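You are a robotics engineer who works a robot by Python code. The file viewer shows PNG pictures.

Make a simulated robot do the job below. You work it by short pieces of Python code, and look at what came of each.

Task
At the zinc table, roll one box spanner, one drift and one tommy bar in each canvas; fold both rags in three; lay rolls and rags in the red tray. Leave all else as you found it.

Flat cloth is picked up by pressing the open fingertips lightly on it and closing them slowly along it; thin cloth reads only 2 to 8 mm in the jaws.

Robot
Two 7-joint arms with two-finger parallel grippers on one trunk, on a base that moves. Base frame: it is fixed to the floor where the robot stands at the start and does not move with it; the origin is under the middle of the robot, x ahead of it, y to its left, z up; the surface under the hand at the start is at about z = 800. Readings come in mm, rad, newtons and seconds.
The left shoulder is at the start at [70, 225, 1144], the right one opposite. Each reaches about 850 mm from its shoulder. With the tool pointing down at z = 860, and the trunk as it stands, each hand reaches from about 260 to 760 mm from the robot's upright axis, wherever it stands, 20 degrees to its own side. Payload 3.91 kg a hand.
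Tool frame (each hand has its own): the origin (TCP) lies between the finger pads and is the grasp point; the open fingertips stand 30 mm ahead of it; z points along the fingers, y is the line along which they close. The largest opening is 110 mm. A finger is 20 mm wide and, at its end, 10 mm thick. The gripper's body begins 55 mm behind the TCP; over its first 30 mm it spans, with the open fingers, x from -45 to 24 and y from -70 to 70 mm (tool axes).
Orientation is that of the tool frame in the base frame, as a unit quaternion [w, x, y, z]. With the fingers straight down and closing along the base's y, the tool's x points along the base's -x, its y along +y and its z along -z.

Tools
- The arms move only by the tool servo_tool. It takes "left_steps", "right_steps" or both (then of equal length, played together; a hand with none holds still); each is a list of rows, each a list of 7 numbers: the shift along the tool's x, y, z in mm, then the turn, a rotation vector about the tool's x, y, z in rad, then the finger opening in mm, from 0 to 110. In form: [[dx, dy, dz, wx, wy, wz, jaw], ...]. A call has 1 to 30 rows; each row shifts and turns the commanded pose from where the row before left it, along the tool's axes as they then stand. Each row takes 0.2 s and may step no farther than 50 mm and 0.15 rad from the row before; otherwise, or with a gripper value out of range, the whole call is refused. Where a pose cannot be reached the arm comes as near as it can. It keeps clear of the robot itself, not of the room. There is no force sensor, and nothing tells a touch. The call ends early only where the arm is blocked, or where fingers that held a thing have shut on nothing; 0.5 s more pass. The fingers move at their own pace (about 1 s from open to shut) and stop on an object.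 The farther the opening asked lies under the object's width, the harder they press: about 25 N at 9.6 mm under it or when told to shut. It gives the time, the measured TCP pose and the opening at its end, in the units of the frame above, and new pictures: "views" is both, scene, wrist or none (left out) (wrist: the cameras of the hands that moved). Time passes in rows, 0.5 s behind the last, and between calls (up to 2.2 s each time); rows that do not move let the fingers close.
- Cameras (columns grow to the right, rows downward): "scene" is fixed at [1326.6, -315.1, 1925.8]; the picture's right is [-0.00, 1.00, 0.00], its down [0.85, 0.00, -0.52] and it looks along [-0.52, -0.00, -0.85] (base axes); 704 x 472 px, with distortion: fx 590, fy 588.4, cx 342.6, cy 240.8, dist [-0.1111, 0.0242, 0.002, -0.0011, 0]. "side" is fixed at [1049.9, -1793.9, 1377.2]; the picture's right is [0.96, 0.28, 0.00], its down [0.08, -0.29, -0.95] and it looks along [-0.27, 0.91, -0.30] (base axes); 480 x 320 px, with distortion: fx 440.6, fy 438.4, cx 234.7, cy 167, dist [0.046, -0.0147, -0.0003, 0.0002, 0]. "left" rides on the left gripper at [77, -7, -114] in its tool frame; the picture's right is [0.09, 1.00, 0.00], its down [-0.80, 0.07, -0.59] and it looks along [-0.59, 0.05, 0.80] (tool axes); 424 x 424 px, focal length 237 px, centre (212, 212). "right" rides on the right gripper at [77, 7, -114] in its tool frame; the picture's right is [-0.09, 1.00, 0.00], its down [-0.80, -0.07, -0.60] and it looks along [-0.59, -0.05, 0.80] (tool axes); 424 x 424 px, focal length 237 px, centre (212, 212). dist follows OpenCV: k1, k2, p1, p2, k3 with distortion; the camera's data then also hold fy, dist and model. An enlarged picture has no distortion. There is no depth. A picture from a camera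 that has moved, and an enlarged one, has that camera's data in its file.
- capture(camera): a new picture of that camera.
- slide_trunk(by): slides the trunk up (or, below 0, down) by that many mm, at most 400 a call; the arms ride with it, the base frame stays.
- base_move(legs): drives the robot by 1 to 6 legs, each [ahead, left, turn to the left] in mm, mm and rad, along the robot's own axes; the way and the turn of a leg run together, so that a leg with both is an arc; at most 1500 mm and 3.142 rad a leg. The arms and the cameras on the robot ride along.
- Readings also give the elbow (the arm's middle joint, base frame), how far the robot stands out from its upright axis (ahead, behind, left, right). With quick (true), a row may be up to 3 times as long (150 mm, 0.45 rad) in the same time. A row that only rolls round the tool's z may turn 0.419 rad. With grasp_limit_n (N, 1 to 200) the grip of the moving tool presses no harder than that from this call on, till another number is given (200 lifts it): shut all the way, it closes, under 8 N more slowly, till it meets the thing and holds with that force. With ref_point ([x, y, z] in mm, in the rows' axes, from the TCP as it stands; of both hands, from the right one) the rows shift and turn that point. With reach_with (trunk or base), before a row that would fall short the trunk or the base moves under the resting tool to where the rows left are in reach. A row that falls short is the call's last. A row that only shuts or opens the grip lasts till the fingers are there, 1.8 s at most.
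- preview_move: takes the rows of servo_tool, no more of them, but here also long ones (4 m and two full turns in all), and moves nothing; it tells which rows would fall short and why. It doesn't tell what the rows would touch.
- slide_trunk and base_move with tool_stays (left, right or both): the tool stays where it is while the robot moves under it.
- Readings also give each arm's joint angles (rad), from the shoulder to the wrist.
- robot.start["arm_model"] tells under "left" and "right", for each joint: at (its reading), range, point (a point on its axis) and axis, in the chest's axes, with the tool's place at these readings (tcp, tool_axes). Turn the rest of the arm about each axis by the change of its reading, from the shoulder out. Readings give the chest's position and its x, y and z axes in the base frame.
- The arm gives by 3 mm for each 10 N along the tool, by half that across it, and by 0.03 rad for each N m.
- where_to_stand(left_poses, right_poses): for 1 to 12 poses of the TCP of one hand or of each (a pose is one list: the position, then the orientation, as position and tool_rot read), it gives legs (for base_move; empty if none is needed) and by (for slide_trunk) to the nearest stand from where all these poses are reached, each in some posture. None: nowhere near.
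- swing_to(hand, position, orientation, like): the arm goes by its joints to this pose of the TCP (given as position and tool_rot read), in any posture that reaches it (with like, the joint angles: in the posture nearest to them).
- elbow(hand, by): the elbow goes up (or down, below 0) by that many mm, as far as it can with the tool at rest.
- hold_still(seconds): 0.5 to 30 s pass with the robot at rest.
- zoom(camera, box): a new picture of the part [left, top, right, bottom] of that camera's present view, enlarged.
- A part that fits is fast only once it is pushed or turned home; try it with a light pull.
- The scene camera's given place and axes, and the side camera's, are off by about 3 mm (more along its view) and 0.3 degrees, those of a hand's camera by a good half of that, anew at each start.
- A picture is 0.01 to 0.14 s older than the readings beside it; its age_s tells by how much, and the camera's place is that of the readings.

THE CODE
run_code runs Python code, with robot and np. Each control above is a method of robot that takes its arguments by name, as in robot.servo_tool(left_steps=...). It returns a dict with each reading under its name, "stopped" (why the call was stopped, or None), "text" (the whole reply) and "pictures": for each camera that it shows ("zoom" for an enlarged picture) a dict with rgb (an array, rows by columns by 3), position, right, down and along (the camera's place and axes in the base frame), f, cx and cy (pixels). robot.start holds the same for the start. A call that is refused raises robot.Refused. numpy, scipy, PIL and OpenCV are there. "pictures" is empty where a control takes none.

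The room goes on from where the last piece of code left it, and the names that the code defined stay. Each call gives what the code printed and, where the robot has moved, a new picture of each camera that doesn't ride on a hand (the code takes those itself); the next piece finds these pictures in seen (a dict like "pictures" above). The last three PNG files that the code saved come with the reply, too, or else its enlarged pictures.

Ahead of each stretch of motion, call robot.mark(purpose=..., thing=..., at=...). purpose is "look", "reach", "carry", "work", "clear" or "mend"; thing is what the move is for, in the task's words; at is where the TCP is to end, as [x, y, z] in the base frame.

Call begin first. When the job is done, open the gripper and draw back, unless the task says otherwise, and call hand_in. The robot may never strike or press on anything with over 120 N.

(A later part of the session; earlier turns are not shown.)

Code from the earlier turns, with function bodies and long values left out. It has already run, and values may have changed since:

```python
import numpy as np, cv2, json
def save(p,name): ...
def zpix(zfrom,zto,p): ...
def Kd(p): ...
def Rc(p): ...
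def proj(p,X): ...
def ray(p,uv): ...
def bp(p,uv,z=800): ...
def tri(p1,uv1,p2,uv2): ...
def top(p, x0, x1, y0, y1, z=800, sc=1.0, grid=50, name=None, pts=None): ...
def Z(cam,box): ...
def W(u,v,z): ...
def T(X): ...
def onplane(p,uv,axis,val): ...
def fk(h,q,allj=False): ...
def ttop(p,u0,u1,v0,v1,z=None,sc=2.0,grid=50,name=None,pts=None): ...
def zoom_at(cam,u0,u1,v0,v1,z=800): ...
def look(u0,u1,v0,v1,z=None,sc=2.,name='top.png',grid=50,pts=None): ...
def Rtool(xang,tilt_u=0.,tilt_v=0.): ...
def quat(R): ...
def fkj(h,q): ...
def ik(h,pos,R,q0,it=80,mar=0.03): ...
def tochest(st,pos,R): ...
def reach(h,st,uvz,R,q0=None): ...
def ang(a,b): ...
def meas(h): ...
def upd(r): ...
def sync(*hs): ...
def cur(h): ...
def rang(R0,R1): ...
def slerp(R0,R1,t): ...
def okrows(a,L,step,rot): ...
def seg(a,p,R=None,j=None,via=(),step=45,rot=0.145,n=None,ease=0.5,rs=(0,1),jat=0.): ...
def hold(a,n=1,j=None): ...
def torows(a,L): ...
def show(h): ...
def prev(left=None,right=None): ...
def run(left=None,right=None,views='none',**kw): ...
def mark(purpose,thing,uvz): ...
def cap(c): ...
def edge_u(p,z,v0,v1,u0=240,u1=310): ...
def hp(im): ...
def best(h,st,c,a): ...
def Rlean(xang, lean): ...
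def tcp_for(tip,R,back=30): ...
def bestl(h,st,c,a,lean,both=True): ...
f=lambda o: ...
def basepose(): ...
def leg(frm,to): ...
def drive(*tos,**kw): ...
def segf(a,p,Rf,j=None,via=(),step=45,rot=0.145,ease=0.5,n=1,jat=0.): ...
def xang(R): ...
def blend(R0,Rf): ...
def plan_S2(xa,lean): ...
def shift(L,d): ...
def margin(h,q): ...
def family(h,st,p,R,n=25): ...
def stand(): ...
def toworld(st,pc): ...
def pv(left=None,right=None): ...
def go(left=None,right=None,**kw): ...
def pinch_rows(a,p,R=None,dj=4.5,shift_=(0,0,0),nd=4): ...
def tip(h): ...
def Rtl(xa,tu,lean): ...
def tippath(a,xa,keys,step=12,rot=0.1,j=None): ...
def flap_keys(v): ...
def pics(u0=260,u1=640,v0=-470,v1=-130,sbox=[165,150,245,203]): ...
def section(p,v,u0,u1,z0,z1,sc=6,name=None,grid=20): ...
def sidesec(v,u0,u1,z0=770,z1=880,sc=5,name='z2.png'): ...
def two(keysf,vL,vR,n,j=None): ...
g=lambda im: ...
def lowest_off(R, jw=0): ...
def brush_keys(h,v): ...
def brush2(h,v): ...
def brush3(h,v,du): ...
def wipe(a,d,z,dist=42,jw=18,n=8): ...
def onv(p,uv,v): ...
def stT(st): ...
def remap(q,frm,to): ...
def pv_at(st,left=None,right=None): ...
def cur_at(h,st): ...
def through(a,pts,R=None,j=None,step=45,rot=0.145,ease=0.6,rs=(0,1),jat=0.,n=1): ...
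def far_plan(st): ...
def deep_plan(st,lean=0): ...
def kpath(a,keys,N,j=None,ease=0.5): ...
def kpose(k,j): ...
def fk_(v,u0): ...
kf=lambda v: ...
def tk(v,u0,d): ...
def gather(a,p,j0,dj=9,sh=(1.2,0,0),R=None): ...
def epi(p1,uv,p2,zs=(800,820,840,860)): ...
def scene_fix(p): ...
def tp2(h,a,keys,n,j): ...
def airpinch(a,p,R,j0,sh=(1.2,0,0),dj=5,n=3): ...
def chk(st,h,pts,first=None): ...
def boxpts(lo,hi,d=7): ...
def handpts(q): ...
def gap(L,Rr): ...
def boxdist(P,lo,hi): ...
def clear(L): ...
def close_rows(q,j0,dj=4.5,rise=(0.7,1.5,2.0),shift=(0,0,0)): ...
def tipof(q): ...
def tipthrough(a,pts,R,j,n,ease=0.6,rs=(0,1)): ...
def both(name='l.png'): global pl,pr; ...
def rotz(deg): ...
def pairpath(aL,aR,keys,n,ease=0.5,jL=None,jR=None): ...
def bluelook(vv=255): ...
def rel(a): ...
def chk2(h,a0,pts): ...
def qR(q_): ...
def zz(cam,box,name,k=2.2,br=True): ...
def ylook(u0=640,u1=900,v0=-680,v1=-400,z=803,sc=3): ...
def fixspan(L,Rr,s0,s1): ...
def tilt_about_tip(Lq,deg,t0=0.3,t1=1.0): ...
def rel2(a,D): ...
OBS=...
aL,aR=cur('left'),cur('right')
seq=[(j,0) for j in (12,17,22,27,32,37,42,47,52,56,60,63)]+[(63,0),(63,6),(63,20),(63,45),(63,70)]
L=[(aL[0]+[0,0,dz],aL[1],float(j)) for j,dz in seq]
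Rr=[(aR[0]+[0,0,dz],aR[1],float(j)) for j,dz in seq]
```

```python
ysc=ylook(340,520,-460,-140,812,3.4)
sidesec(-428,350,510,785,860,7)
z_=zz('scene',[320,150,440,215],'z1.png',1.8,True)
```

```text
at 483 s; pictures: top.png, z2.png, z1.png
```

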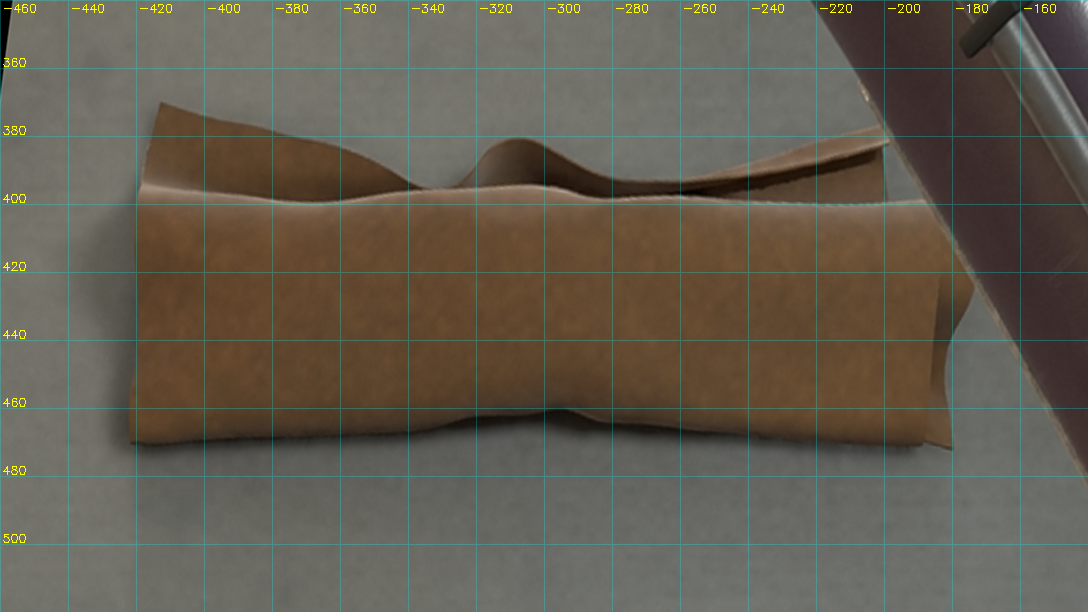

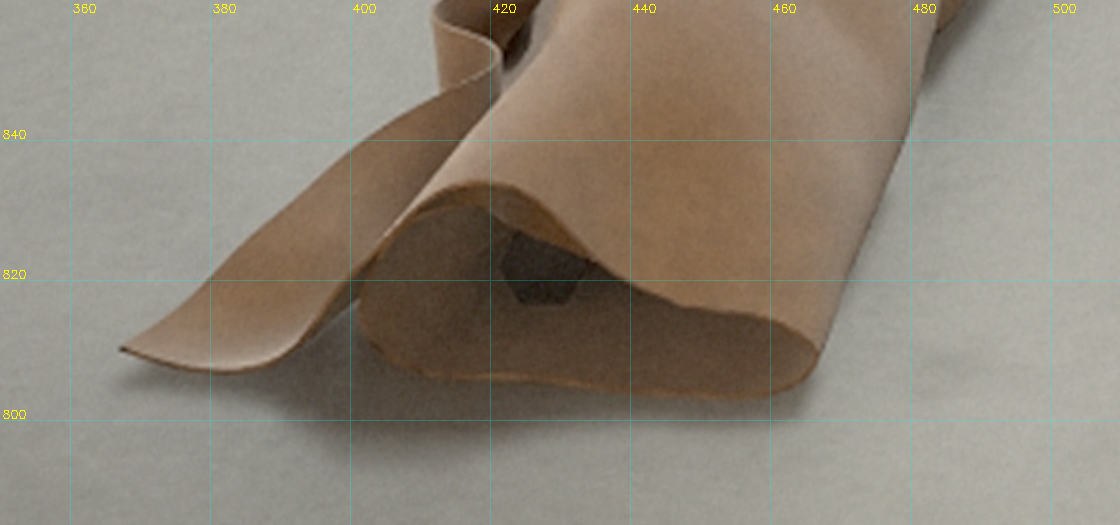

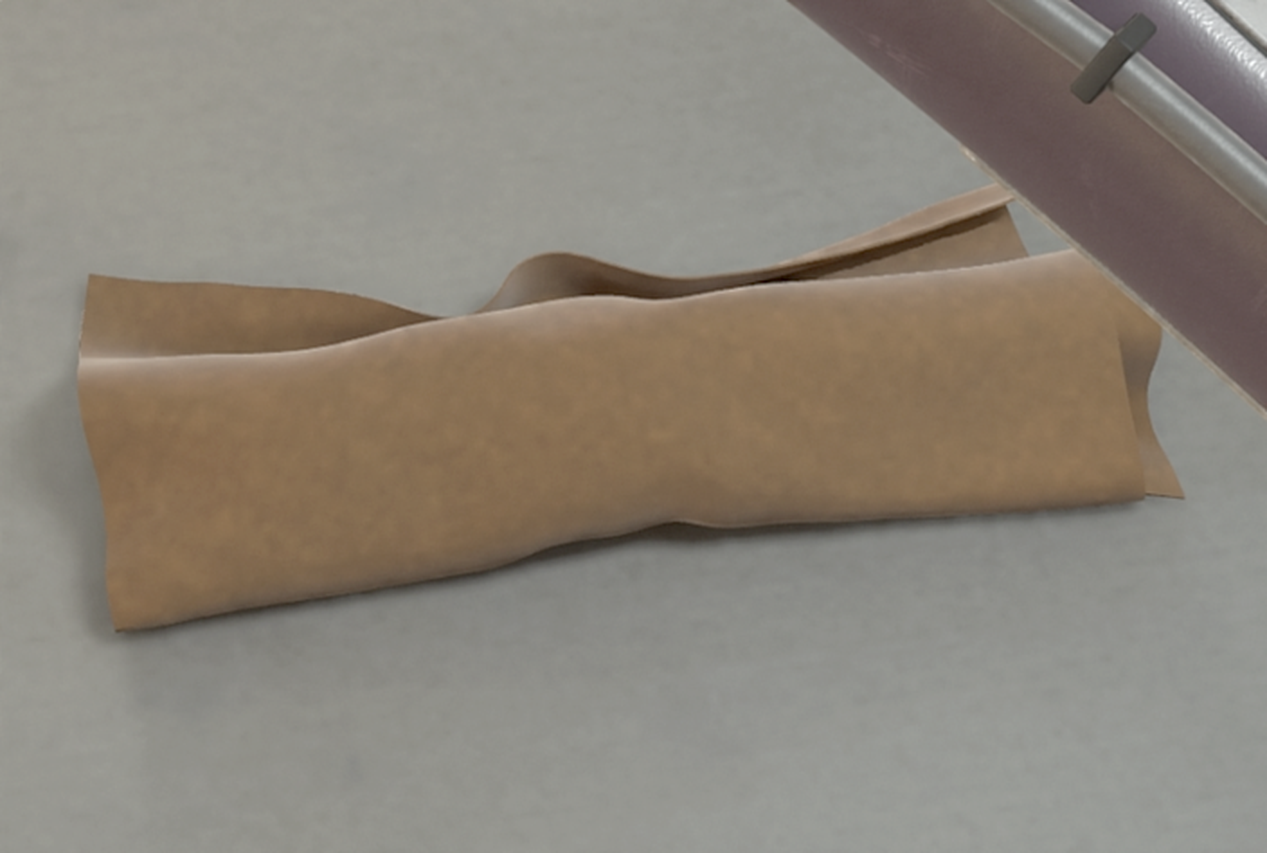

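```python
def pvchain(st,h,poses):
    a=cur_at(h,st); Lq=[]
    for p_,R_ in poses: Lq+=seg(Lq[-1] if Lq else a,p_,R_)
    t=pv_at(st,Lq if h=='left' else None,Lq if h=='right' else None)
    return 'ok' if 'every row' in t else t[:200]
for st in ((150,-100,0,72),(135,-100,0,72),(120,-100,0,72)):
    print(st)
    print(' R',pvchain(st,'right',[((700,-250,950),Rtool(-90)),((434,-305,900),Rtool(-90)),((434,-305,831),Rtool(-90)),((440,-305,930),Rtool(-80)),((770,-240,930),Rtool(0)),((770,-272,835),Rtool(0))]))
    print(' L',pvchain(st,'left',[((700,50,950),Rtool(-30)),((560,85,930),Rtool(40)),((452,85,900),Rtool(90)),((452,85,831),Rtool(90)),((460,85,930),Rtool(80)),((770,40,930),Rtool(0)),((770,72,835),Rtool(0))]))
```

```text
(150, -100, 0, 72)
 R ok
 L ok
(135, -100, 0, 72)
 R ok
 L ok
(120, -100, 0, 72)
 R ok
 L ok
at 483 s; pictures: scene, side
```

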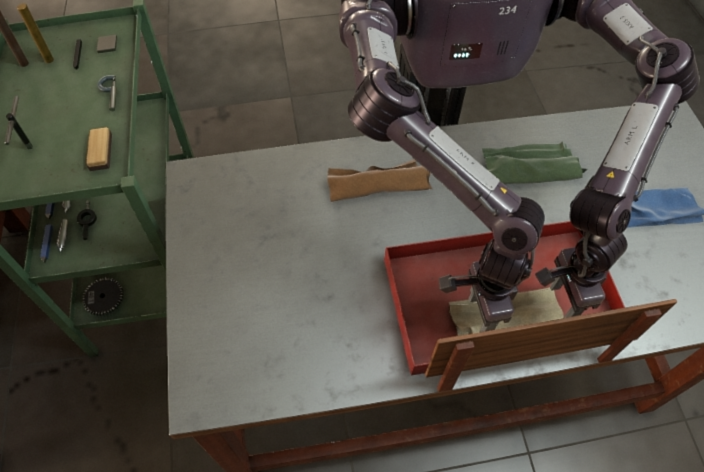

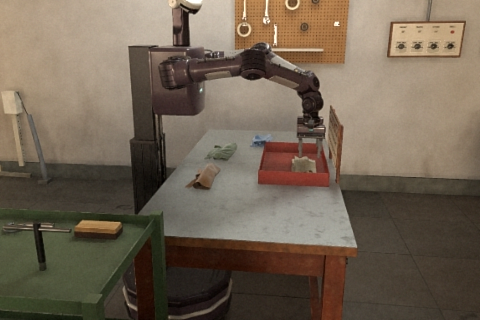

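```python
mark('reach','brown roll',(425,-305,885))
drive((130,-100,0))
aL,aR=cur('left'),cur('right')
L=through(aL,[(660,20,925),(540,70,925),(447,85,900)],Rtool(90),104,step=35,rot=0.2,n=16)
Rr=through(aR,[(640,-225,920),(510,-285,915),(425,-305,885)],Rtool(-90),104,step=35,n=16)
print(len(L),len(Rr),min(gap(L,Rr)),clear(L),clear(Rr),[np.round(T(q_[1][:,0])[:2],1).tolist() for q_ in L[::4]])
```

```text
base (np.float64(126.1), np.float64(-97.8), np.float64(-0.11)) None
left uvz [727.4 -19.  905.2] err [0. 0. 0.] rerr 0.000 w 62.7 q [ 1.77  0.11 -2.17  1.05 -1.14  0.44 -2.15]
right uvz [ 724.  -191.9  905. ] err [0. 0. 0.] rerr 0.000 w 62.7 q [ 1.74  0.17 -2.11  1.08 -1.18  0.39  0.94]
16 16 28 {'sign': 127, 'near': 26, 'far': 118, 'lw': 47, 'rw': 250} {'sign': 140, 'near': 22, 'far': 124, 'lw': 297, 'rw': 59} [[-0.2, -1.0], [-0.8, -0.6], [-1.0, 0.2], [-0.6, 0.8]]
at 485 s; pictures: scene, side
```

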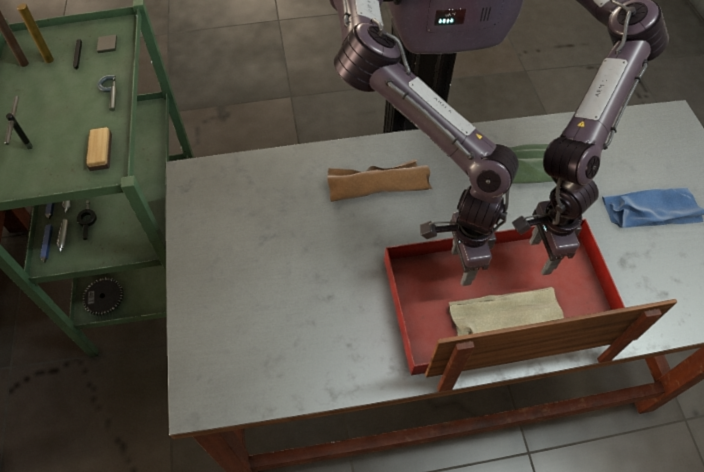

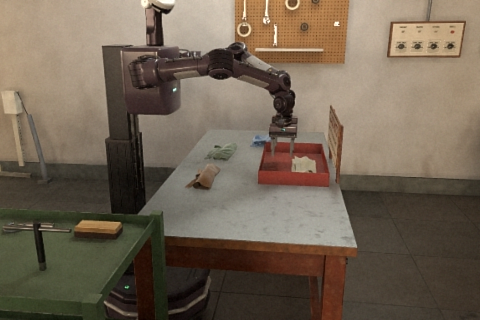

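```python
L=through(aL,[(660,25,925),(560,75,930),(510,90,930)],Rtool(35),104,step=35,n=16)
print(len(L),min(gap(L,Rr)),clear(L),[np.round(T(q_[1][:,0])[:2],1).tolist() for q_ in L[::4]])
assert min(gap(L,Rr))>15
go(L,Rr)
both()
zr=Z('right',[110,0,320,250]); q=dict(zr); q['rgb']=g(zr['rgb']); ttop(q,350,510,-440,-240,812,5,10,'top.png')
```

```text
16 28 {'sign': 131, 'near': 25, 'far': 116, 'lw': 43, 'rw': 249} [[0.1, -1.0], [0.6, -0.8], [0.9, -0.3], [1.0, 0.2]]
left uvz [509.2  90.3 930. ] err [-0.8  0.3  0. ] rerr 0.003 w 104.1 q [ 1.94  0.85 -2.08  2.18 -1.25  0.07  0.33]
right uvz [ 425.2 -305.2  885.5] err [ 0.2 -0.2  0.5] rerr 0.005 w 103.6 q [ 1.85  1.01 -2.18  2.41 -1.21 -0.17  1.32]
at 489 s; pictures: scene, side, l.png, top.png
```

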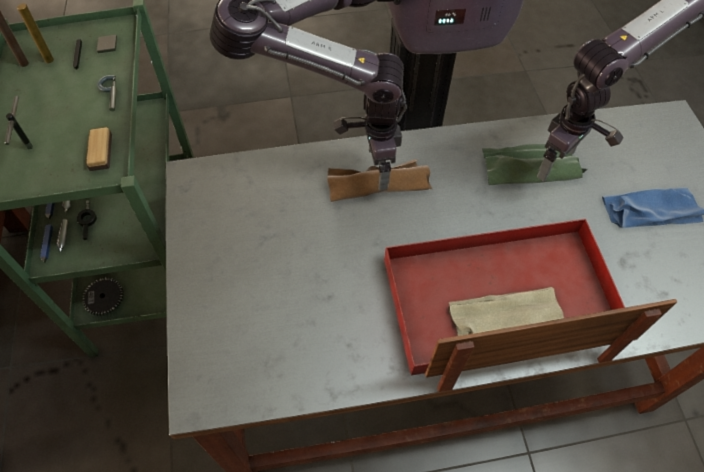

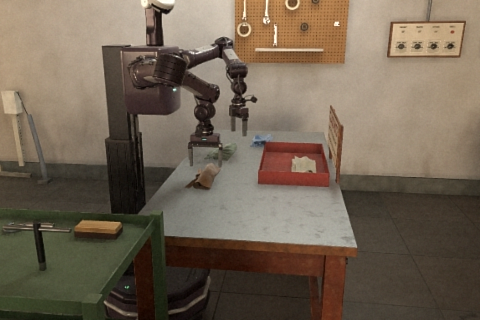

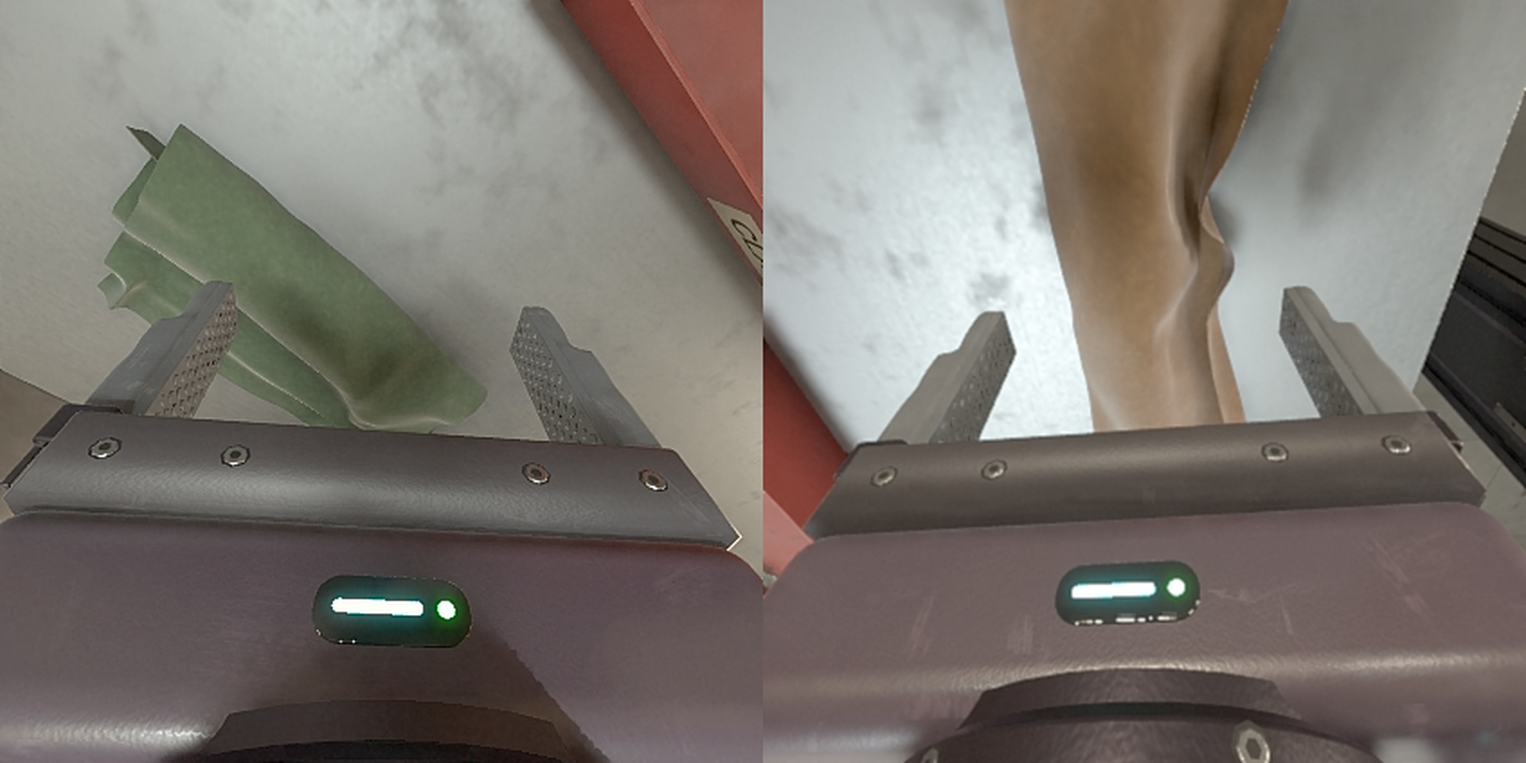

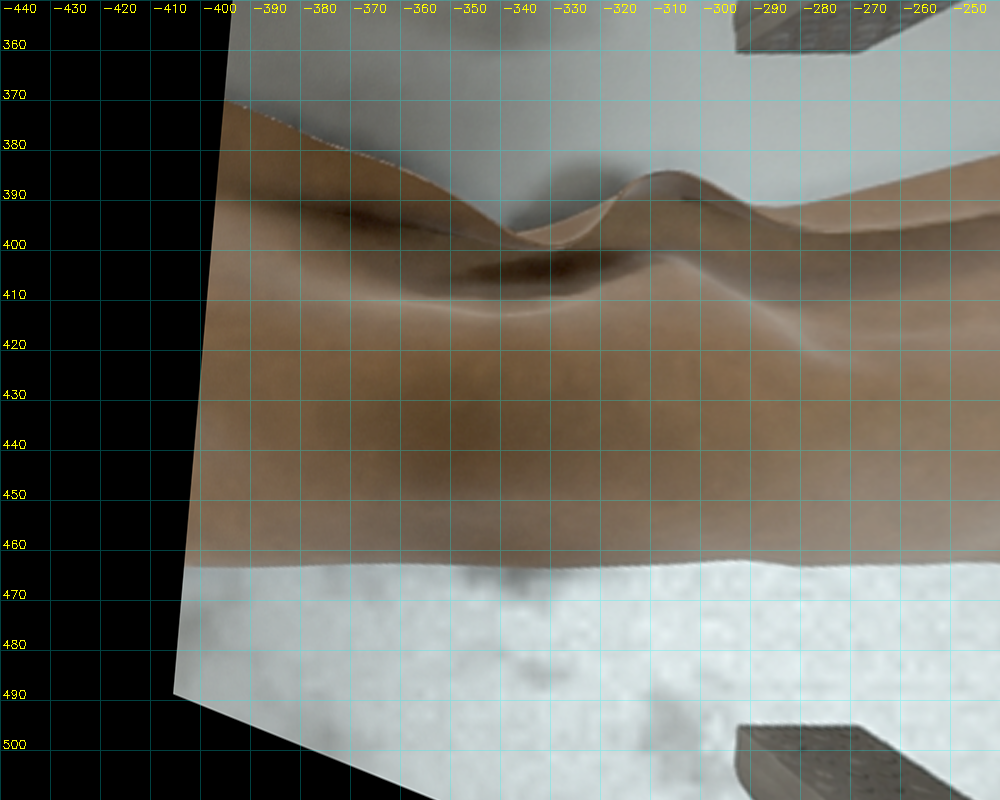

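```python
aR=cur('right'); RV=Rtool(-90)
Rr=seg(aR,(436.5,-305,860),RV,72,step=14,n=4)
Rr+=seg(Rr[-1],(436.5,-305,831.9),step=9,n=5,ease=0.8); Rr+=hold(Rr[-1],1)
js=[67,62,57,53,49,45,41,37,33,29,25]
Rr+=[(np.array([436.5-min(7,0.25*(72-j)),-305,831.9]),RV,float(j)) for j in js]
Rr+=hold(Rr[-1],2,0.)
mark('reach','brown roll',Rr[-1][0])
go(None,Rr)
sidesec(-428,350,510,785,860,7)
z_=zz('right',[120,60,320,260],'z1.png',2)
ysc=ylook(340,520,-460,-140,812,3.4)
```

```text
right uvz [ 429.4 -304.7  832.5] err [-0.1  0.3  0.6] rerr 0.006 w 32.2 q [ 1.64  0.97 -2.17  2.28 -1.11 -0.31  1.22]
at 495 s; pictures: scene, side, z2.png, z1.png, top.png
```

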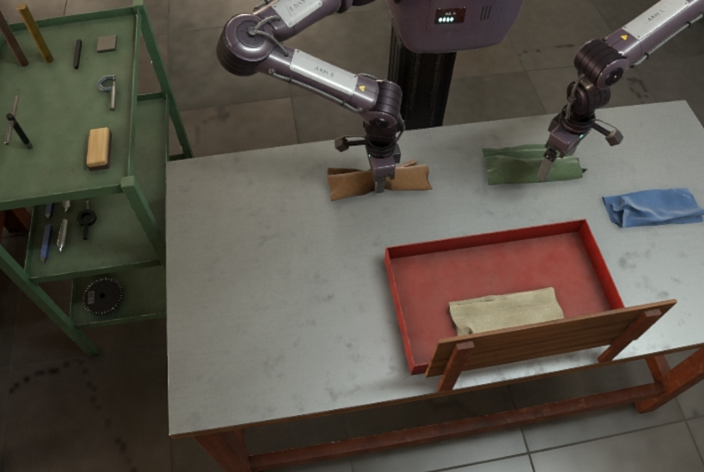

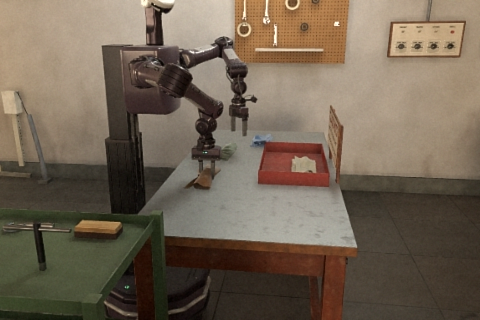

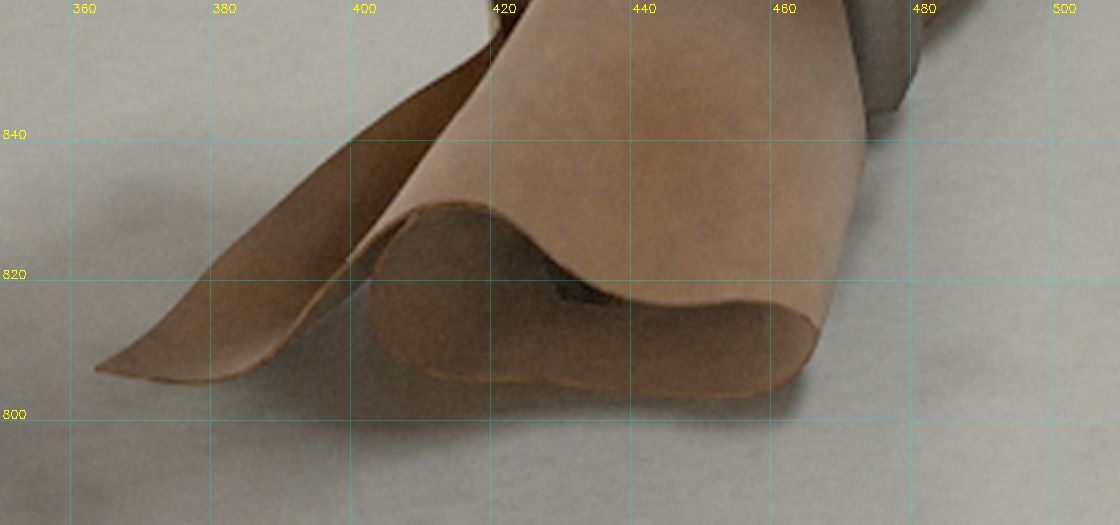

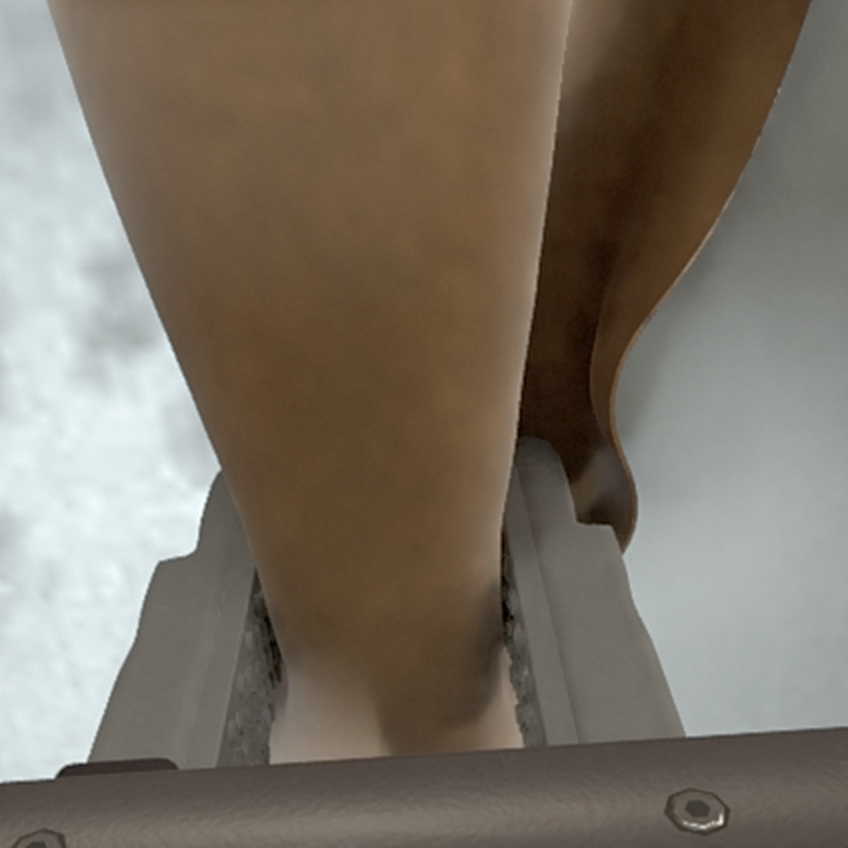

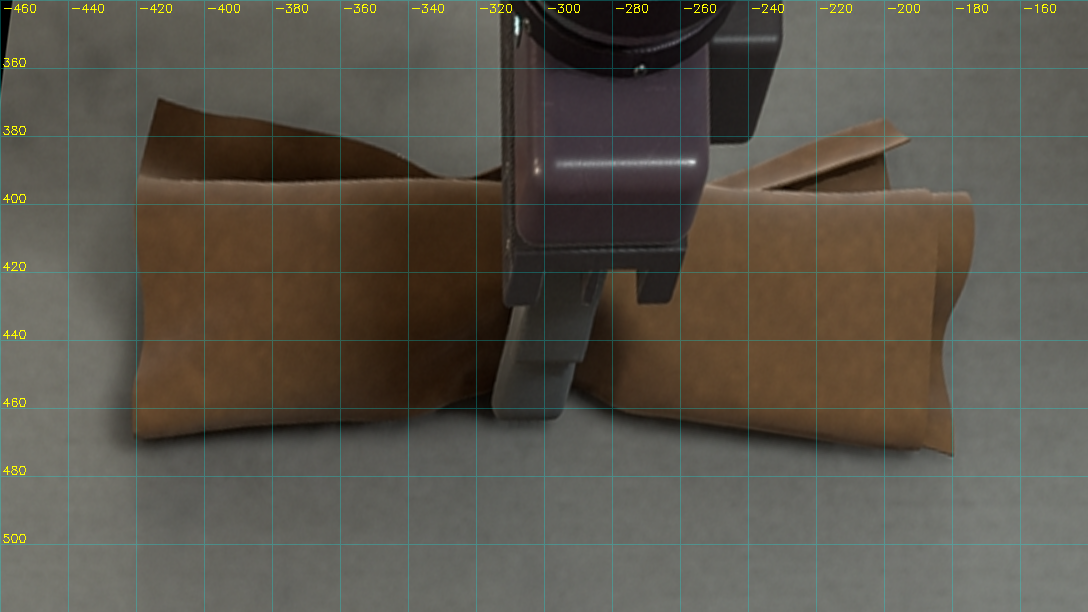

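```python
aR=cur('right')
mark('carry','brown roll',(770,-272,836))
Rr=[(aR[0]+[0,0,1.2*(i+1)],aR[1],0.) for i in range(10)]
go(None,Rr)
sidesec(-428,350,510,785,870,7)
z_=zz('right',[120,60,320,260],'z1.png',2)
sidesec(-305,380,490,790,870,9,'z3.png')
```

```text
right uvz [ 429.6 -304.6  844.5] err [0.1 0.4 0.6] rerr 0.009 w 21.6 q [ 1.67  0.98 -2.15  2.3  -1.15 -0.28  1.24]
at 498 s; pictures: scene, side, z2.png, z1.png, z3.png
```

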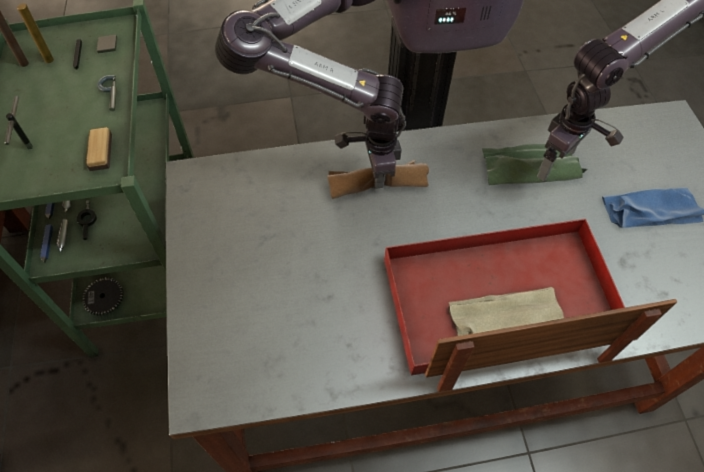

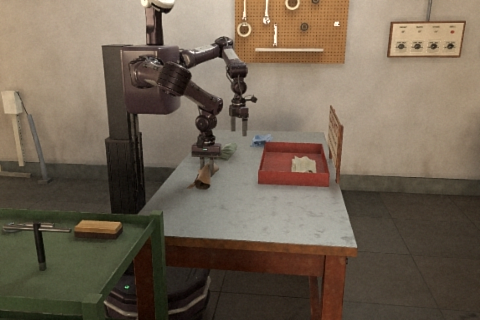

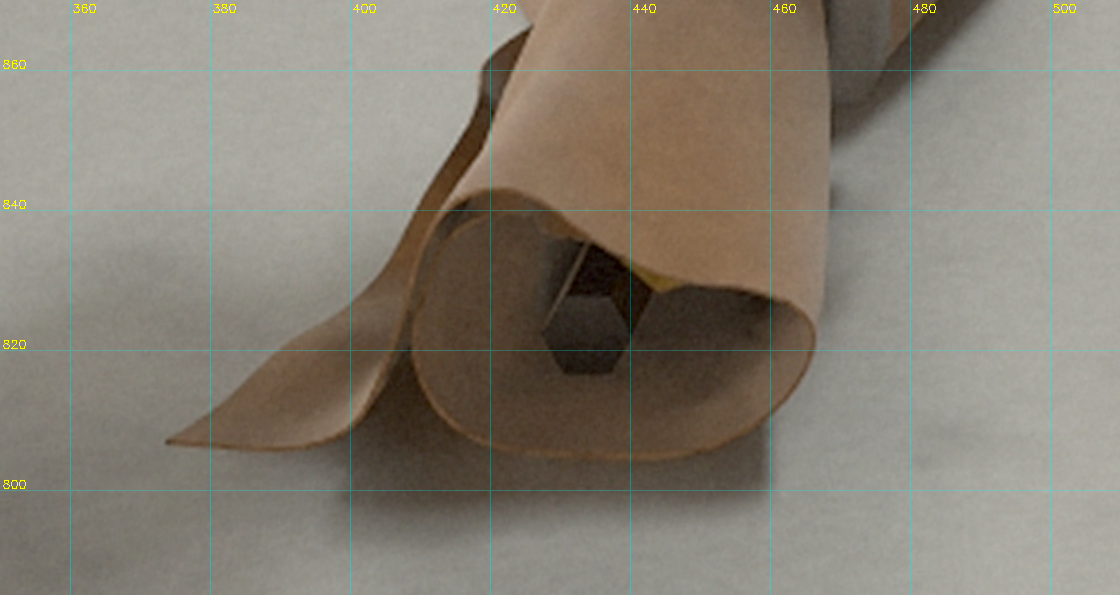

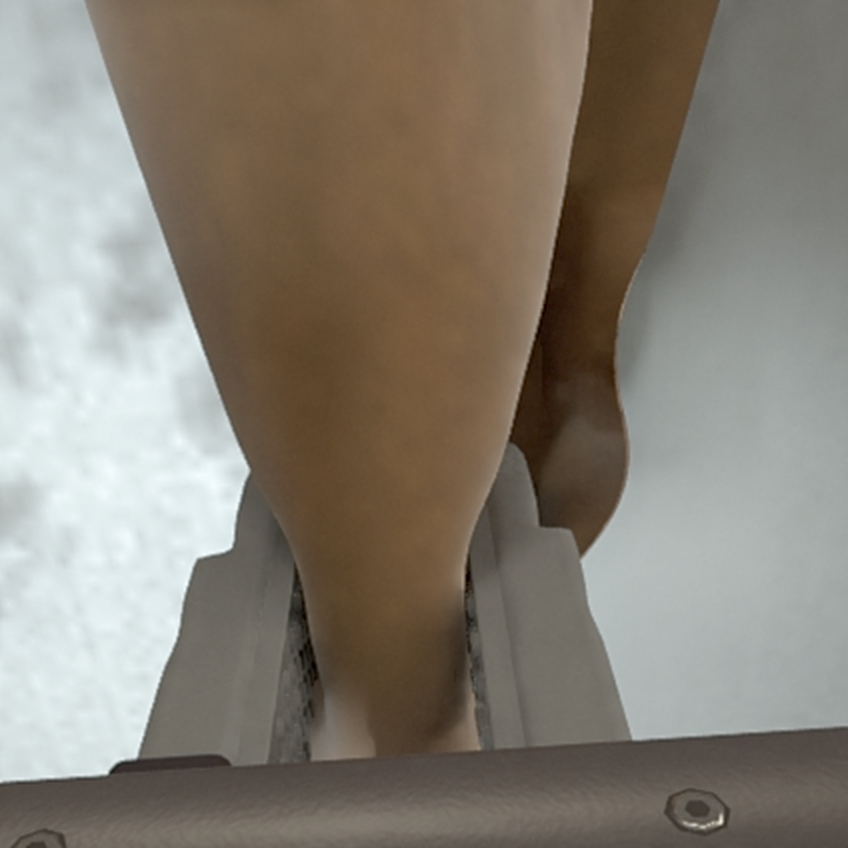

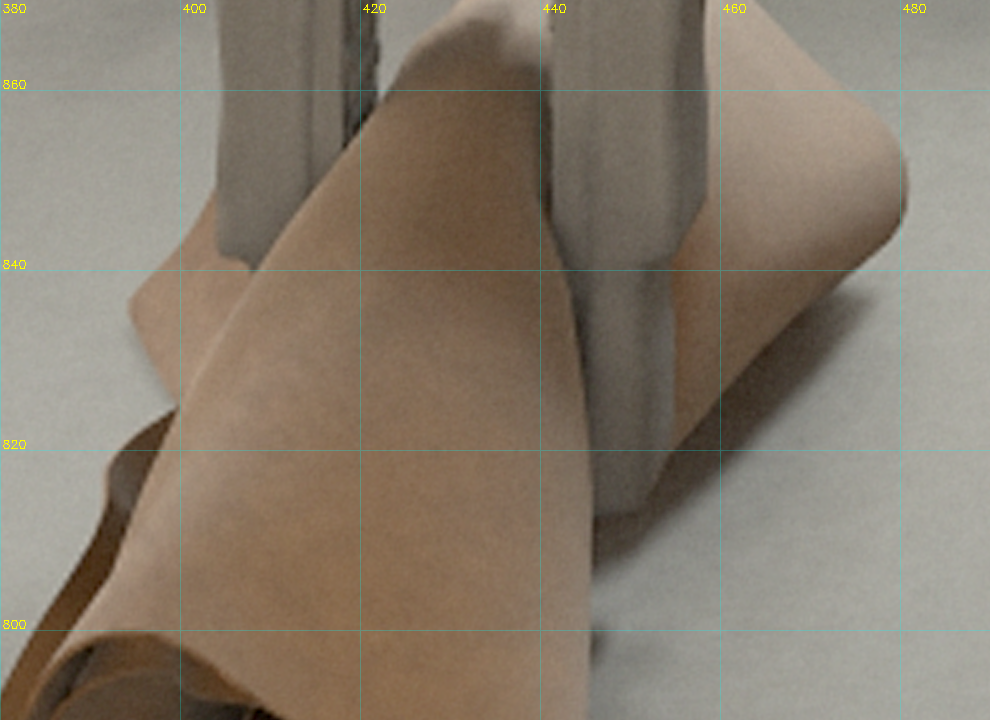

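```python
aR=cur('right')
Rr=[(aR[0]+[0,0,1.6*(i+1)],aR[1],0.) for i in range(10)]
go(None,Rr)
sidesec(-428,350,510,785,880,7)
z_=zz('right',[120,60,320,260],'z1.png',2)
ysc=ylook(340,520,-460,-140,830,3.4)
```

```text
right uvz [ 429.9 -305.2  860.6] err [ 0.4 -0.2  0.7] rerr 0.007 w 21.6 q [ 1.7   1.   -2.13  2.34 -1.19 -0.25  1.26]
at 501 s; pictures: scene, side, z2.png, z1.png, top.png
```

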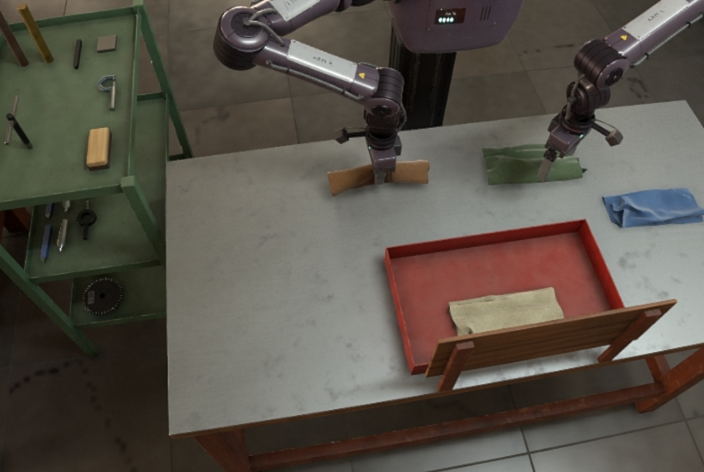

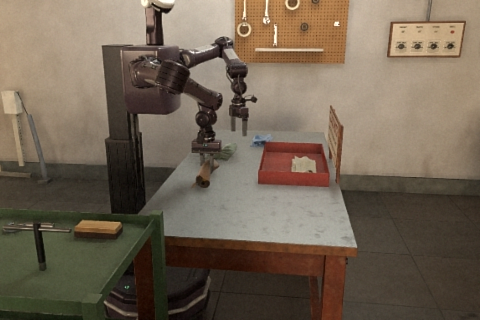

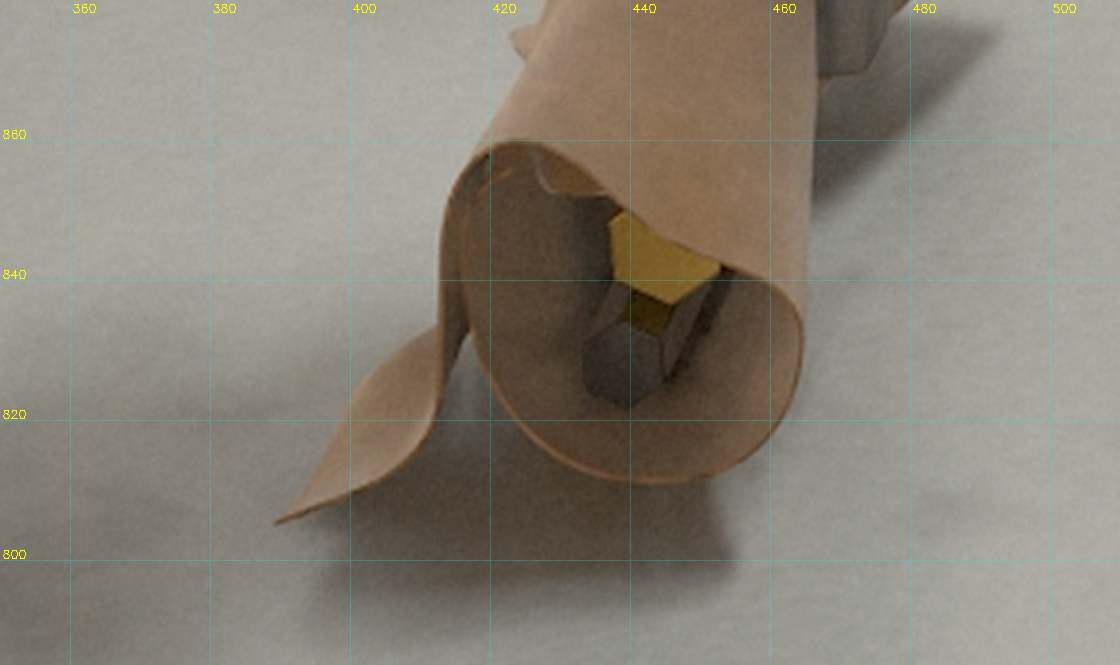

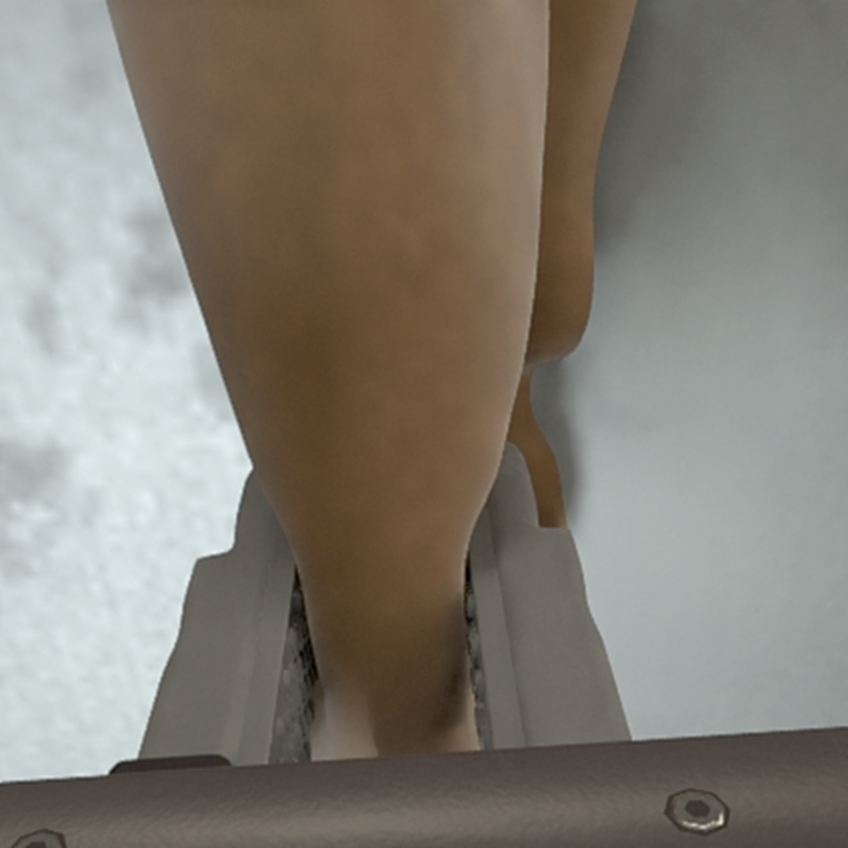

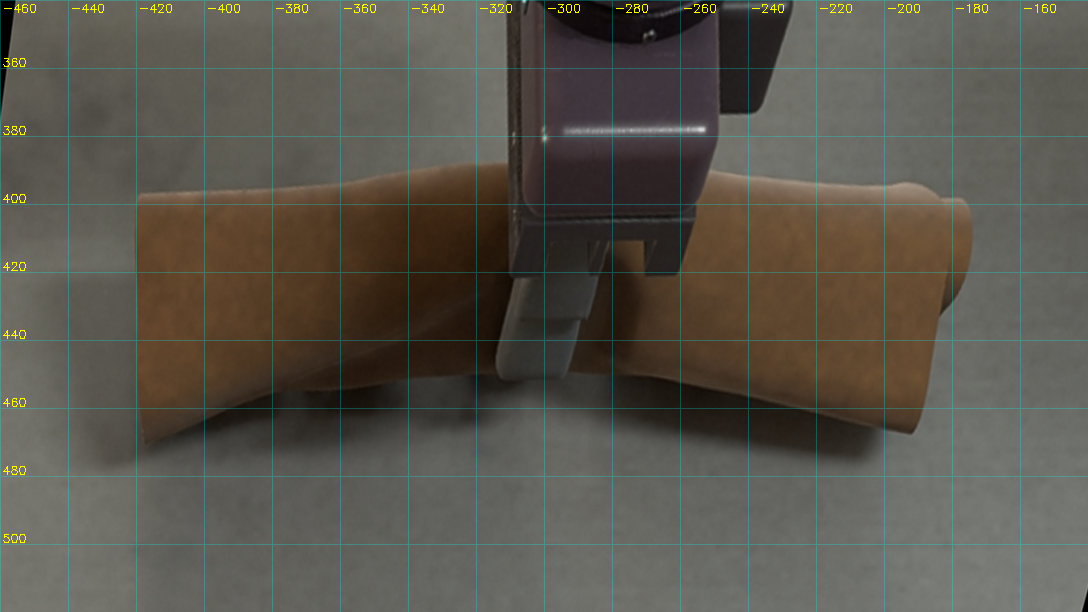

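```python
import inspect
print(cur('right')); print(cur('left')); print(stand())
both()
```

```text
(array([ 429.5, -305. ,  859.9]), array([[ 0.16129234, -0.98690667,  0.        ],
       [-0.98690667, -0.16129234,  0.        ],
       [ 0.        ,  0.        , -1.        ]]), 0.0)
(array([510.,  90., 930.]), array([[ 7.15913132e-01,  6.98189363e-01, -7.94713937e-19],
       [ 6.98189363e-01, -7.15913132e-01,  7.08529611e-19],
       [ 2.07535178e-19, -1.30196618e-18, -1.00000000e+00]]), 104)
(np.float64(126.2), np.float64(-97.8), np.float64(-0.11), np.float64(74.5))
at 501 s; pictures: l.png
```

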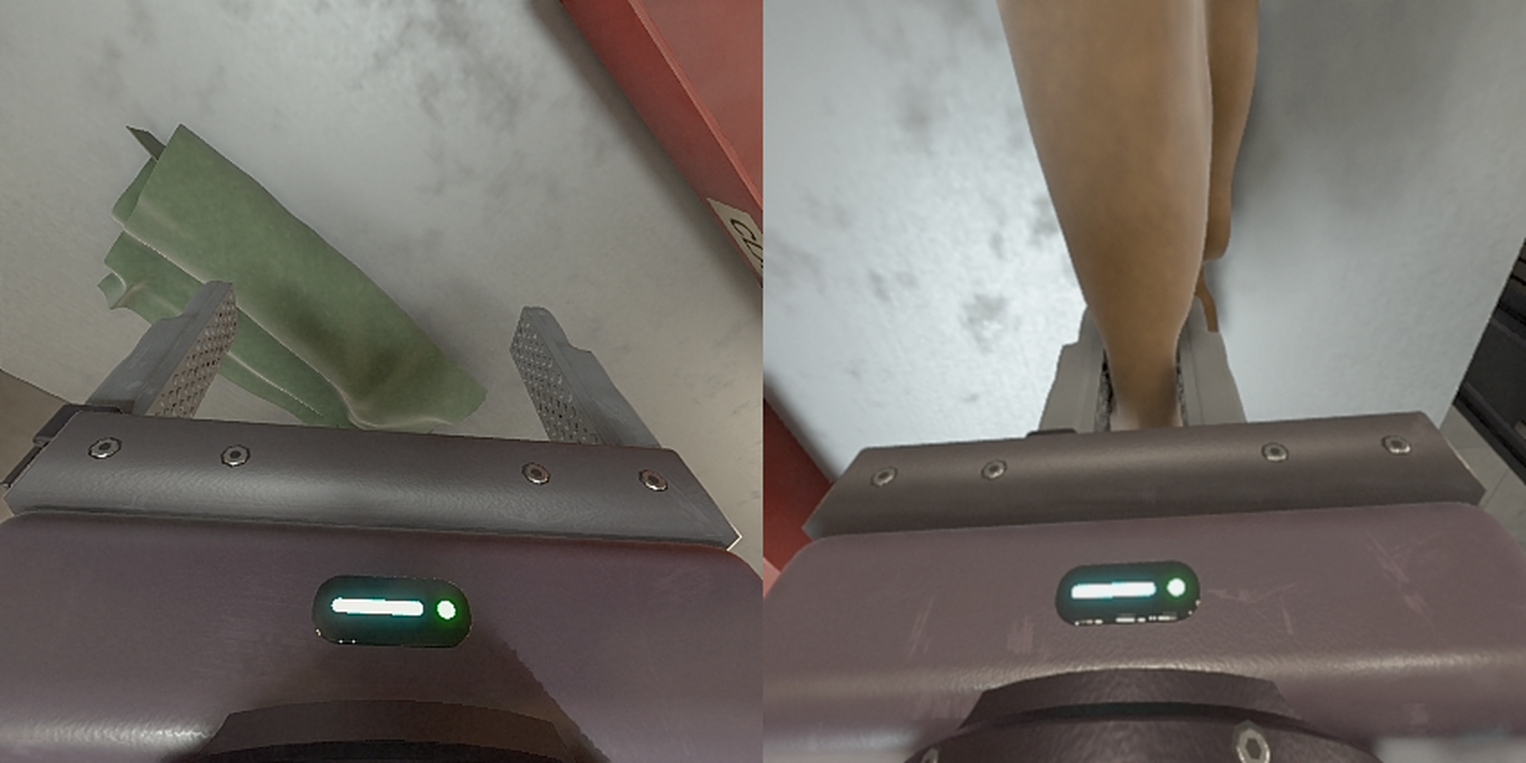

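```python
ylook(300,950,-480,520,z=805,sc=1.3)
zz('scene',[150,60,560,335],'z1.png',k=2)
sidesec(-420,360,520,780,900,6,'z2.png')
print(OBS)
```

```text
{'sign': ((925, -322, 800), (990, 120, 1040)), 'near': ((635, -330, 800), (639, 131, 857)), 'far': ((902, -330, 800), (906, 131, 857)), 'lw': ((635, 127, 800), (906, 131, 857)), 'rw': ((635, -330, 800), (906, -326, 857))}
at 501 s; pictures: top.png, z1.png, z2.png
```

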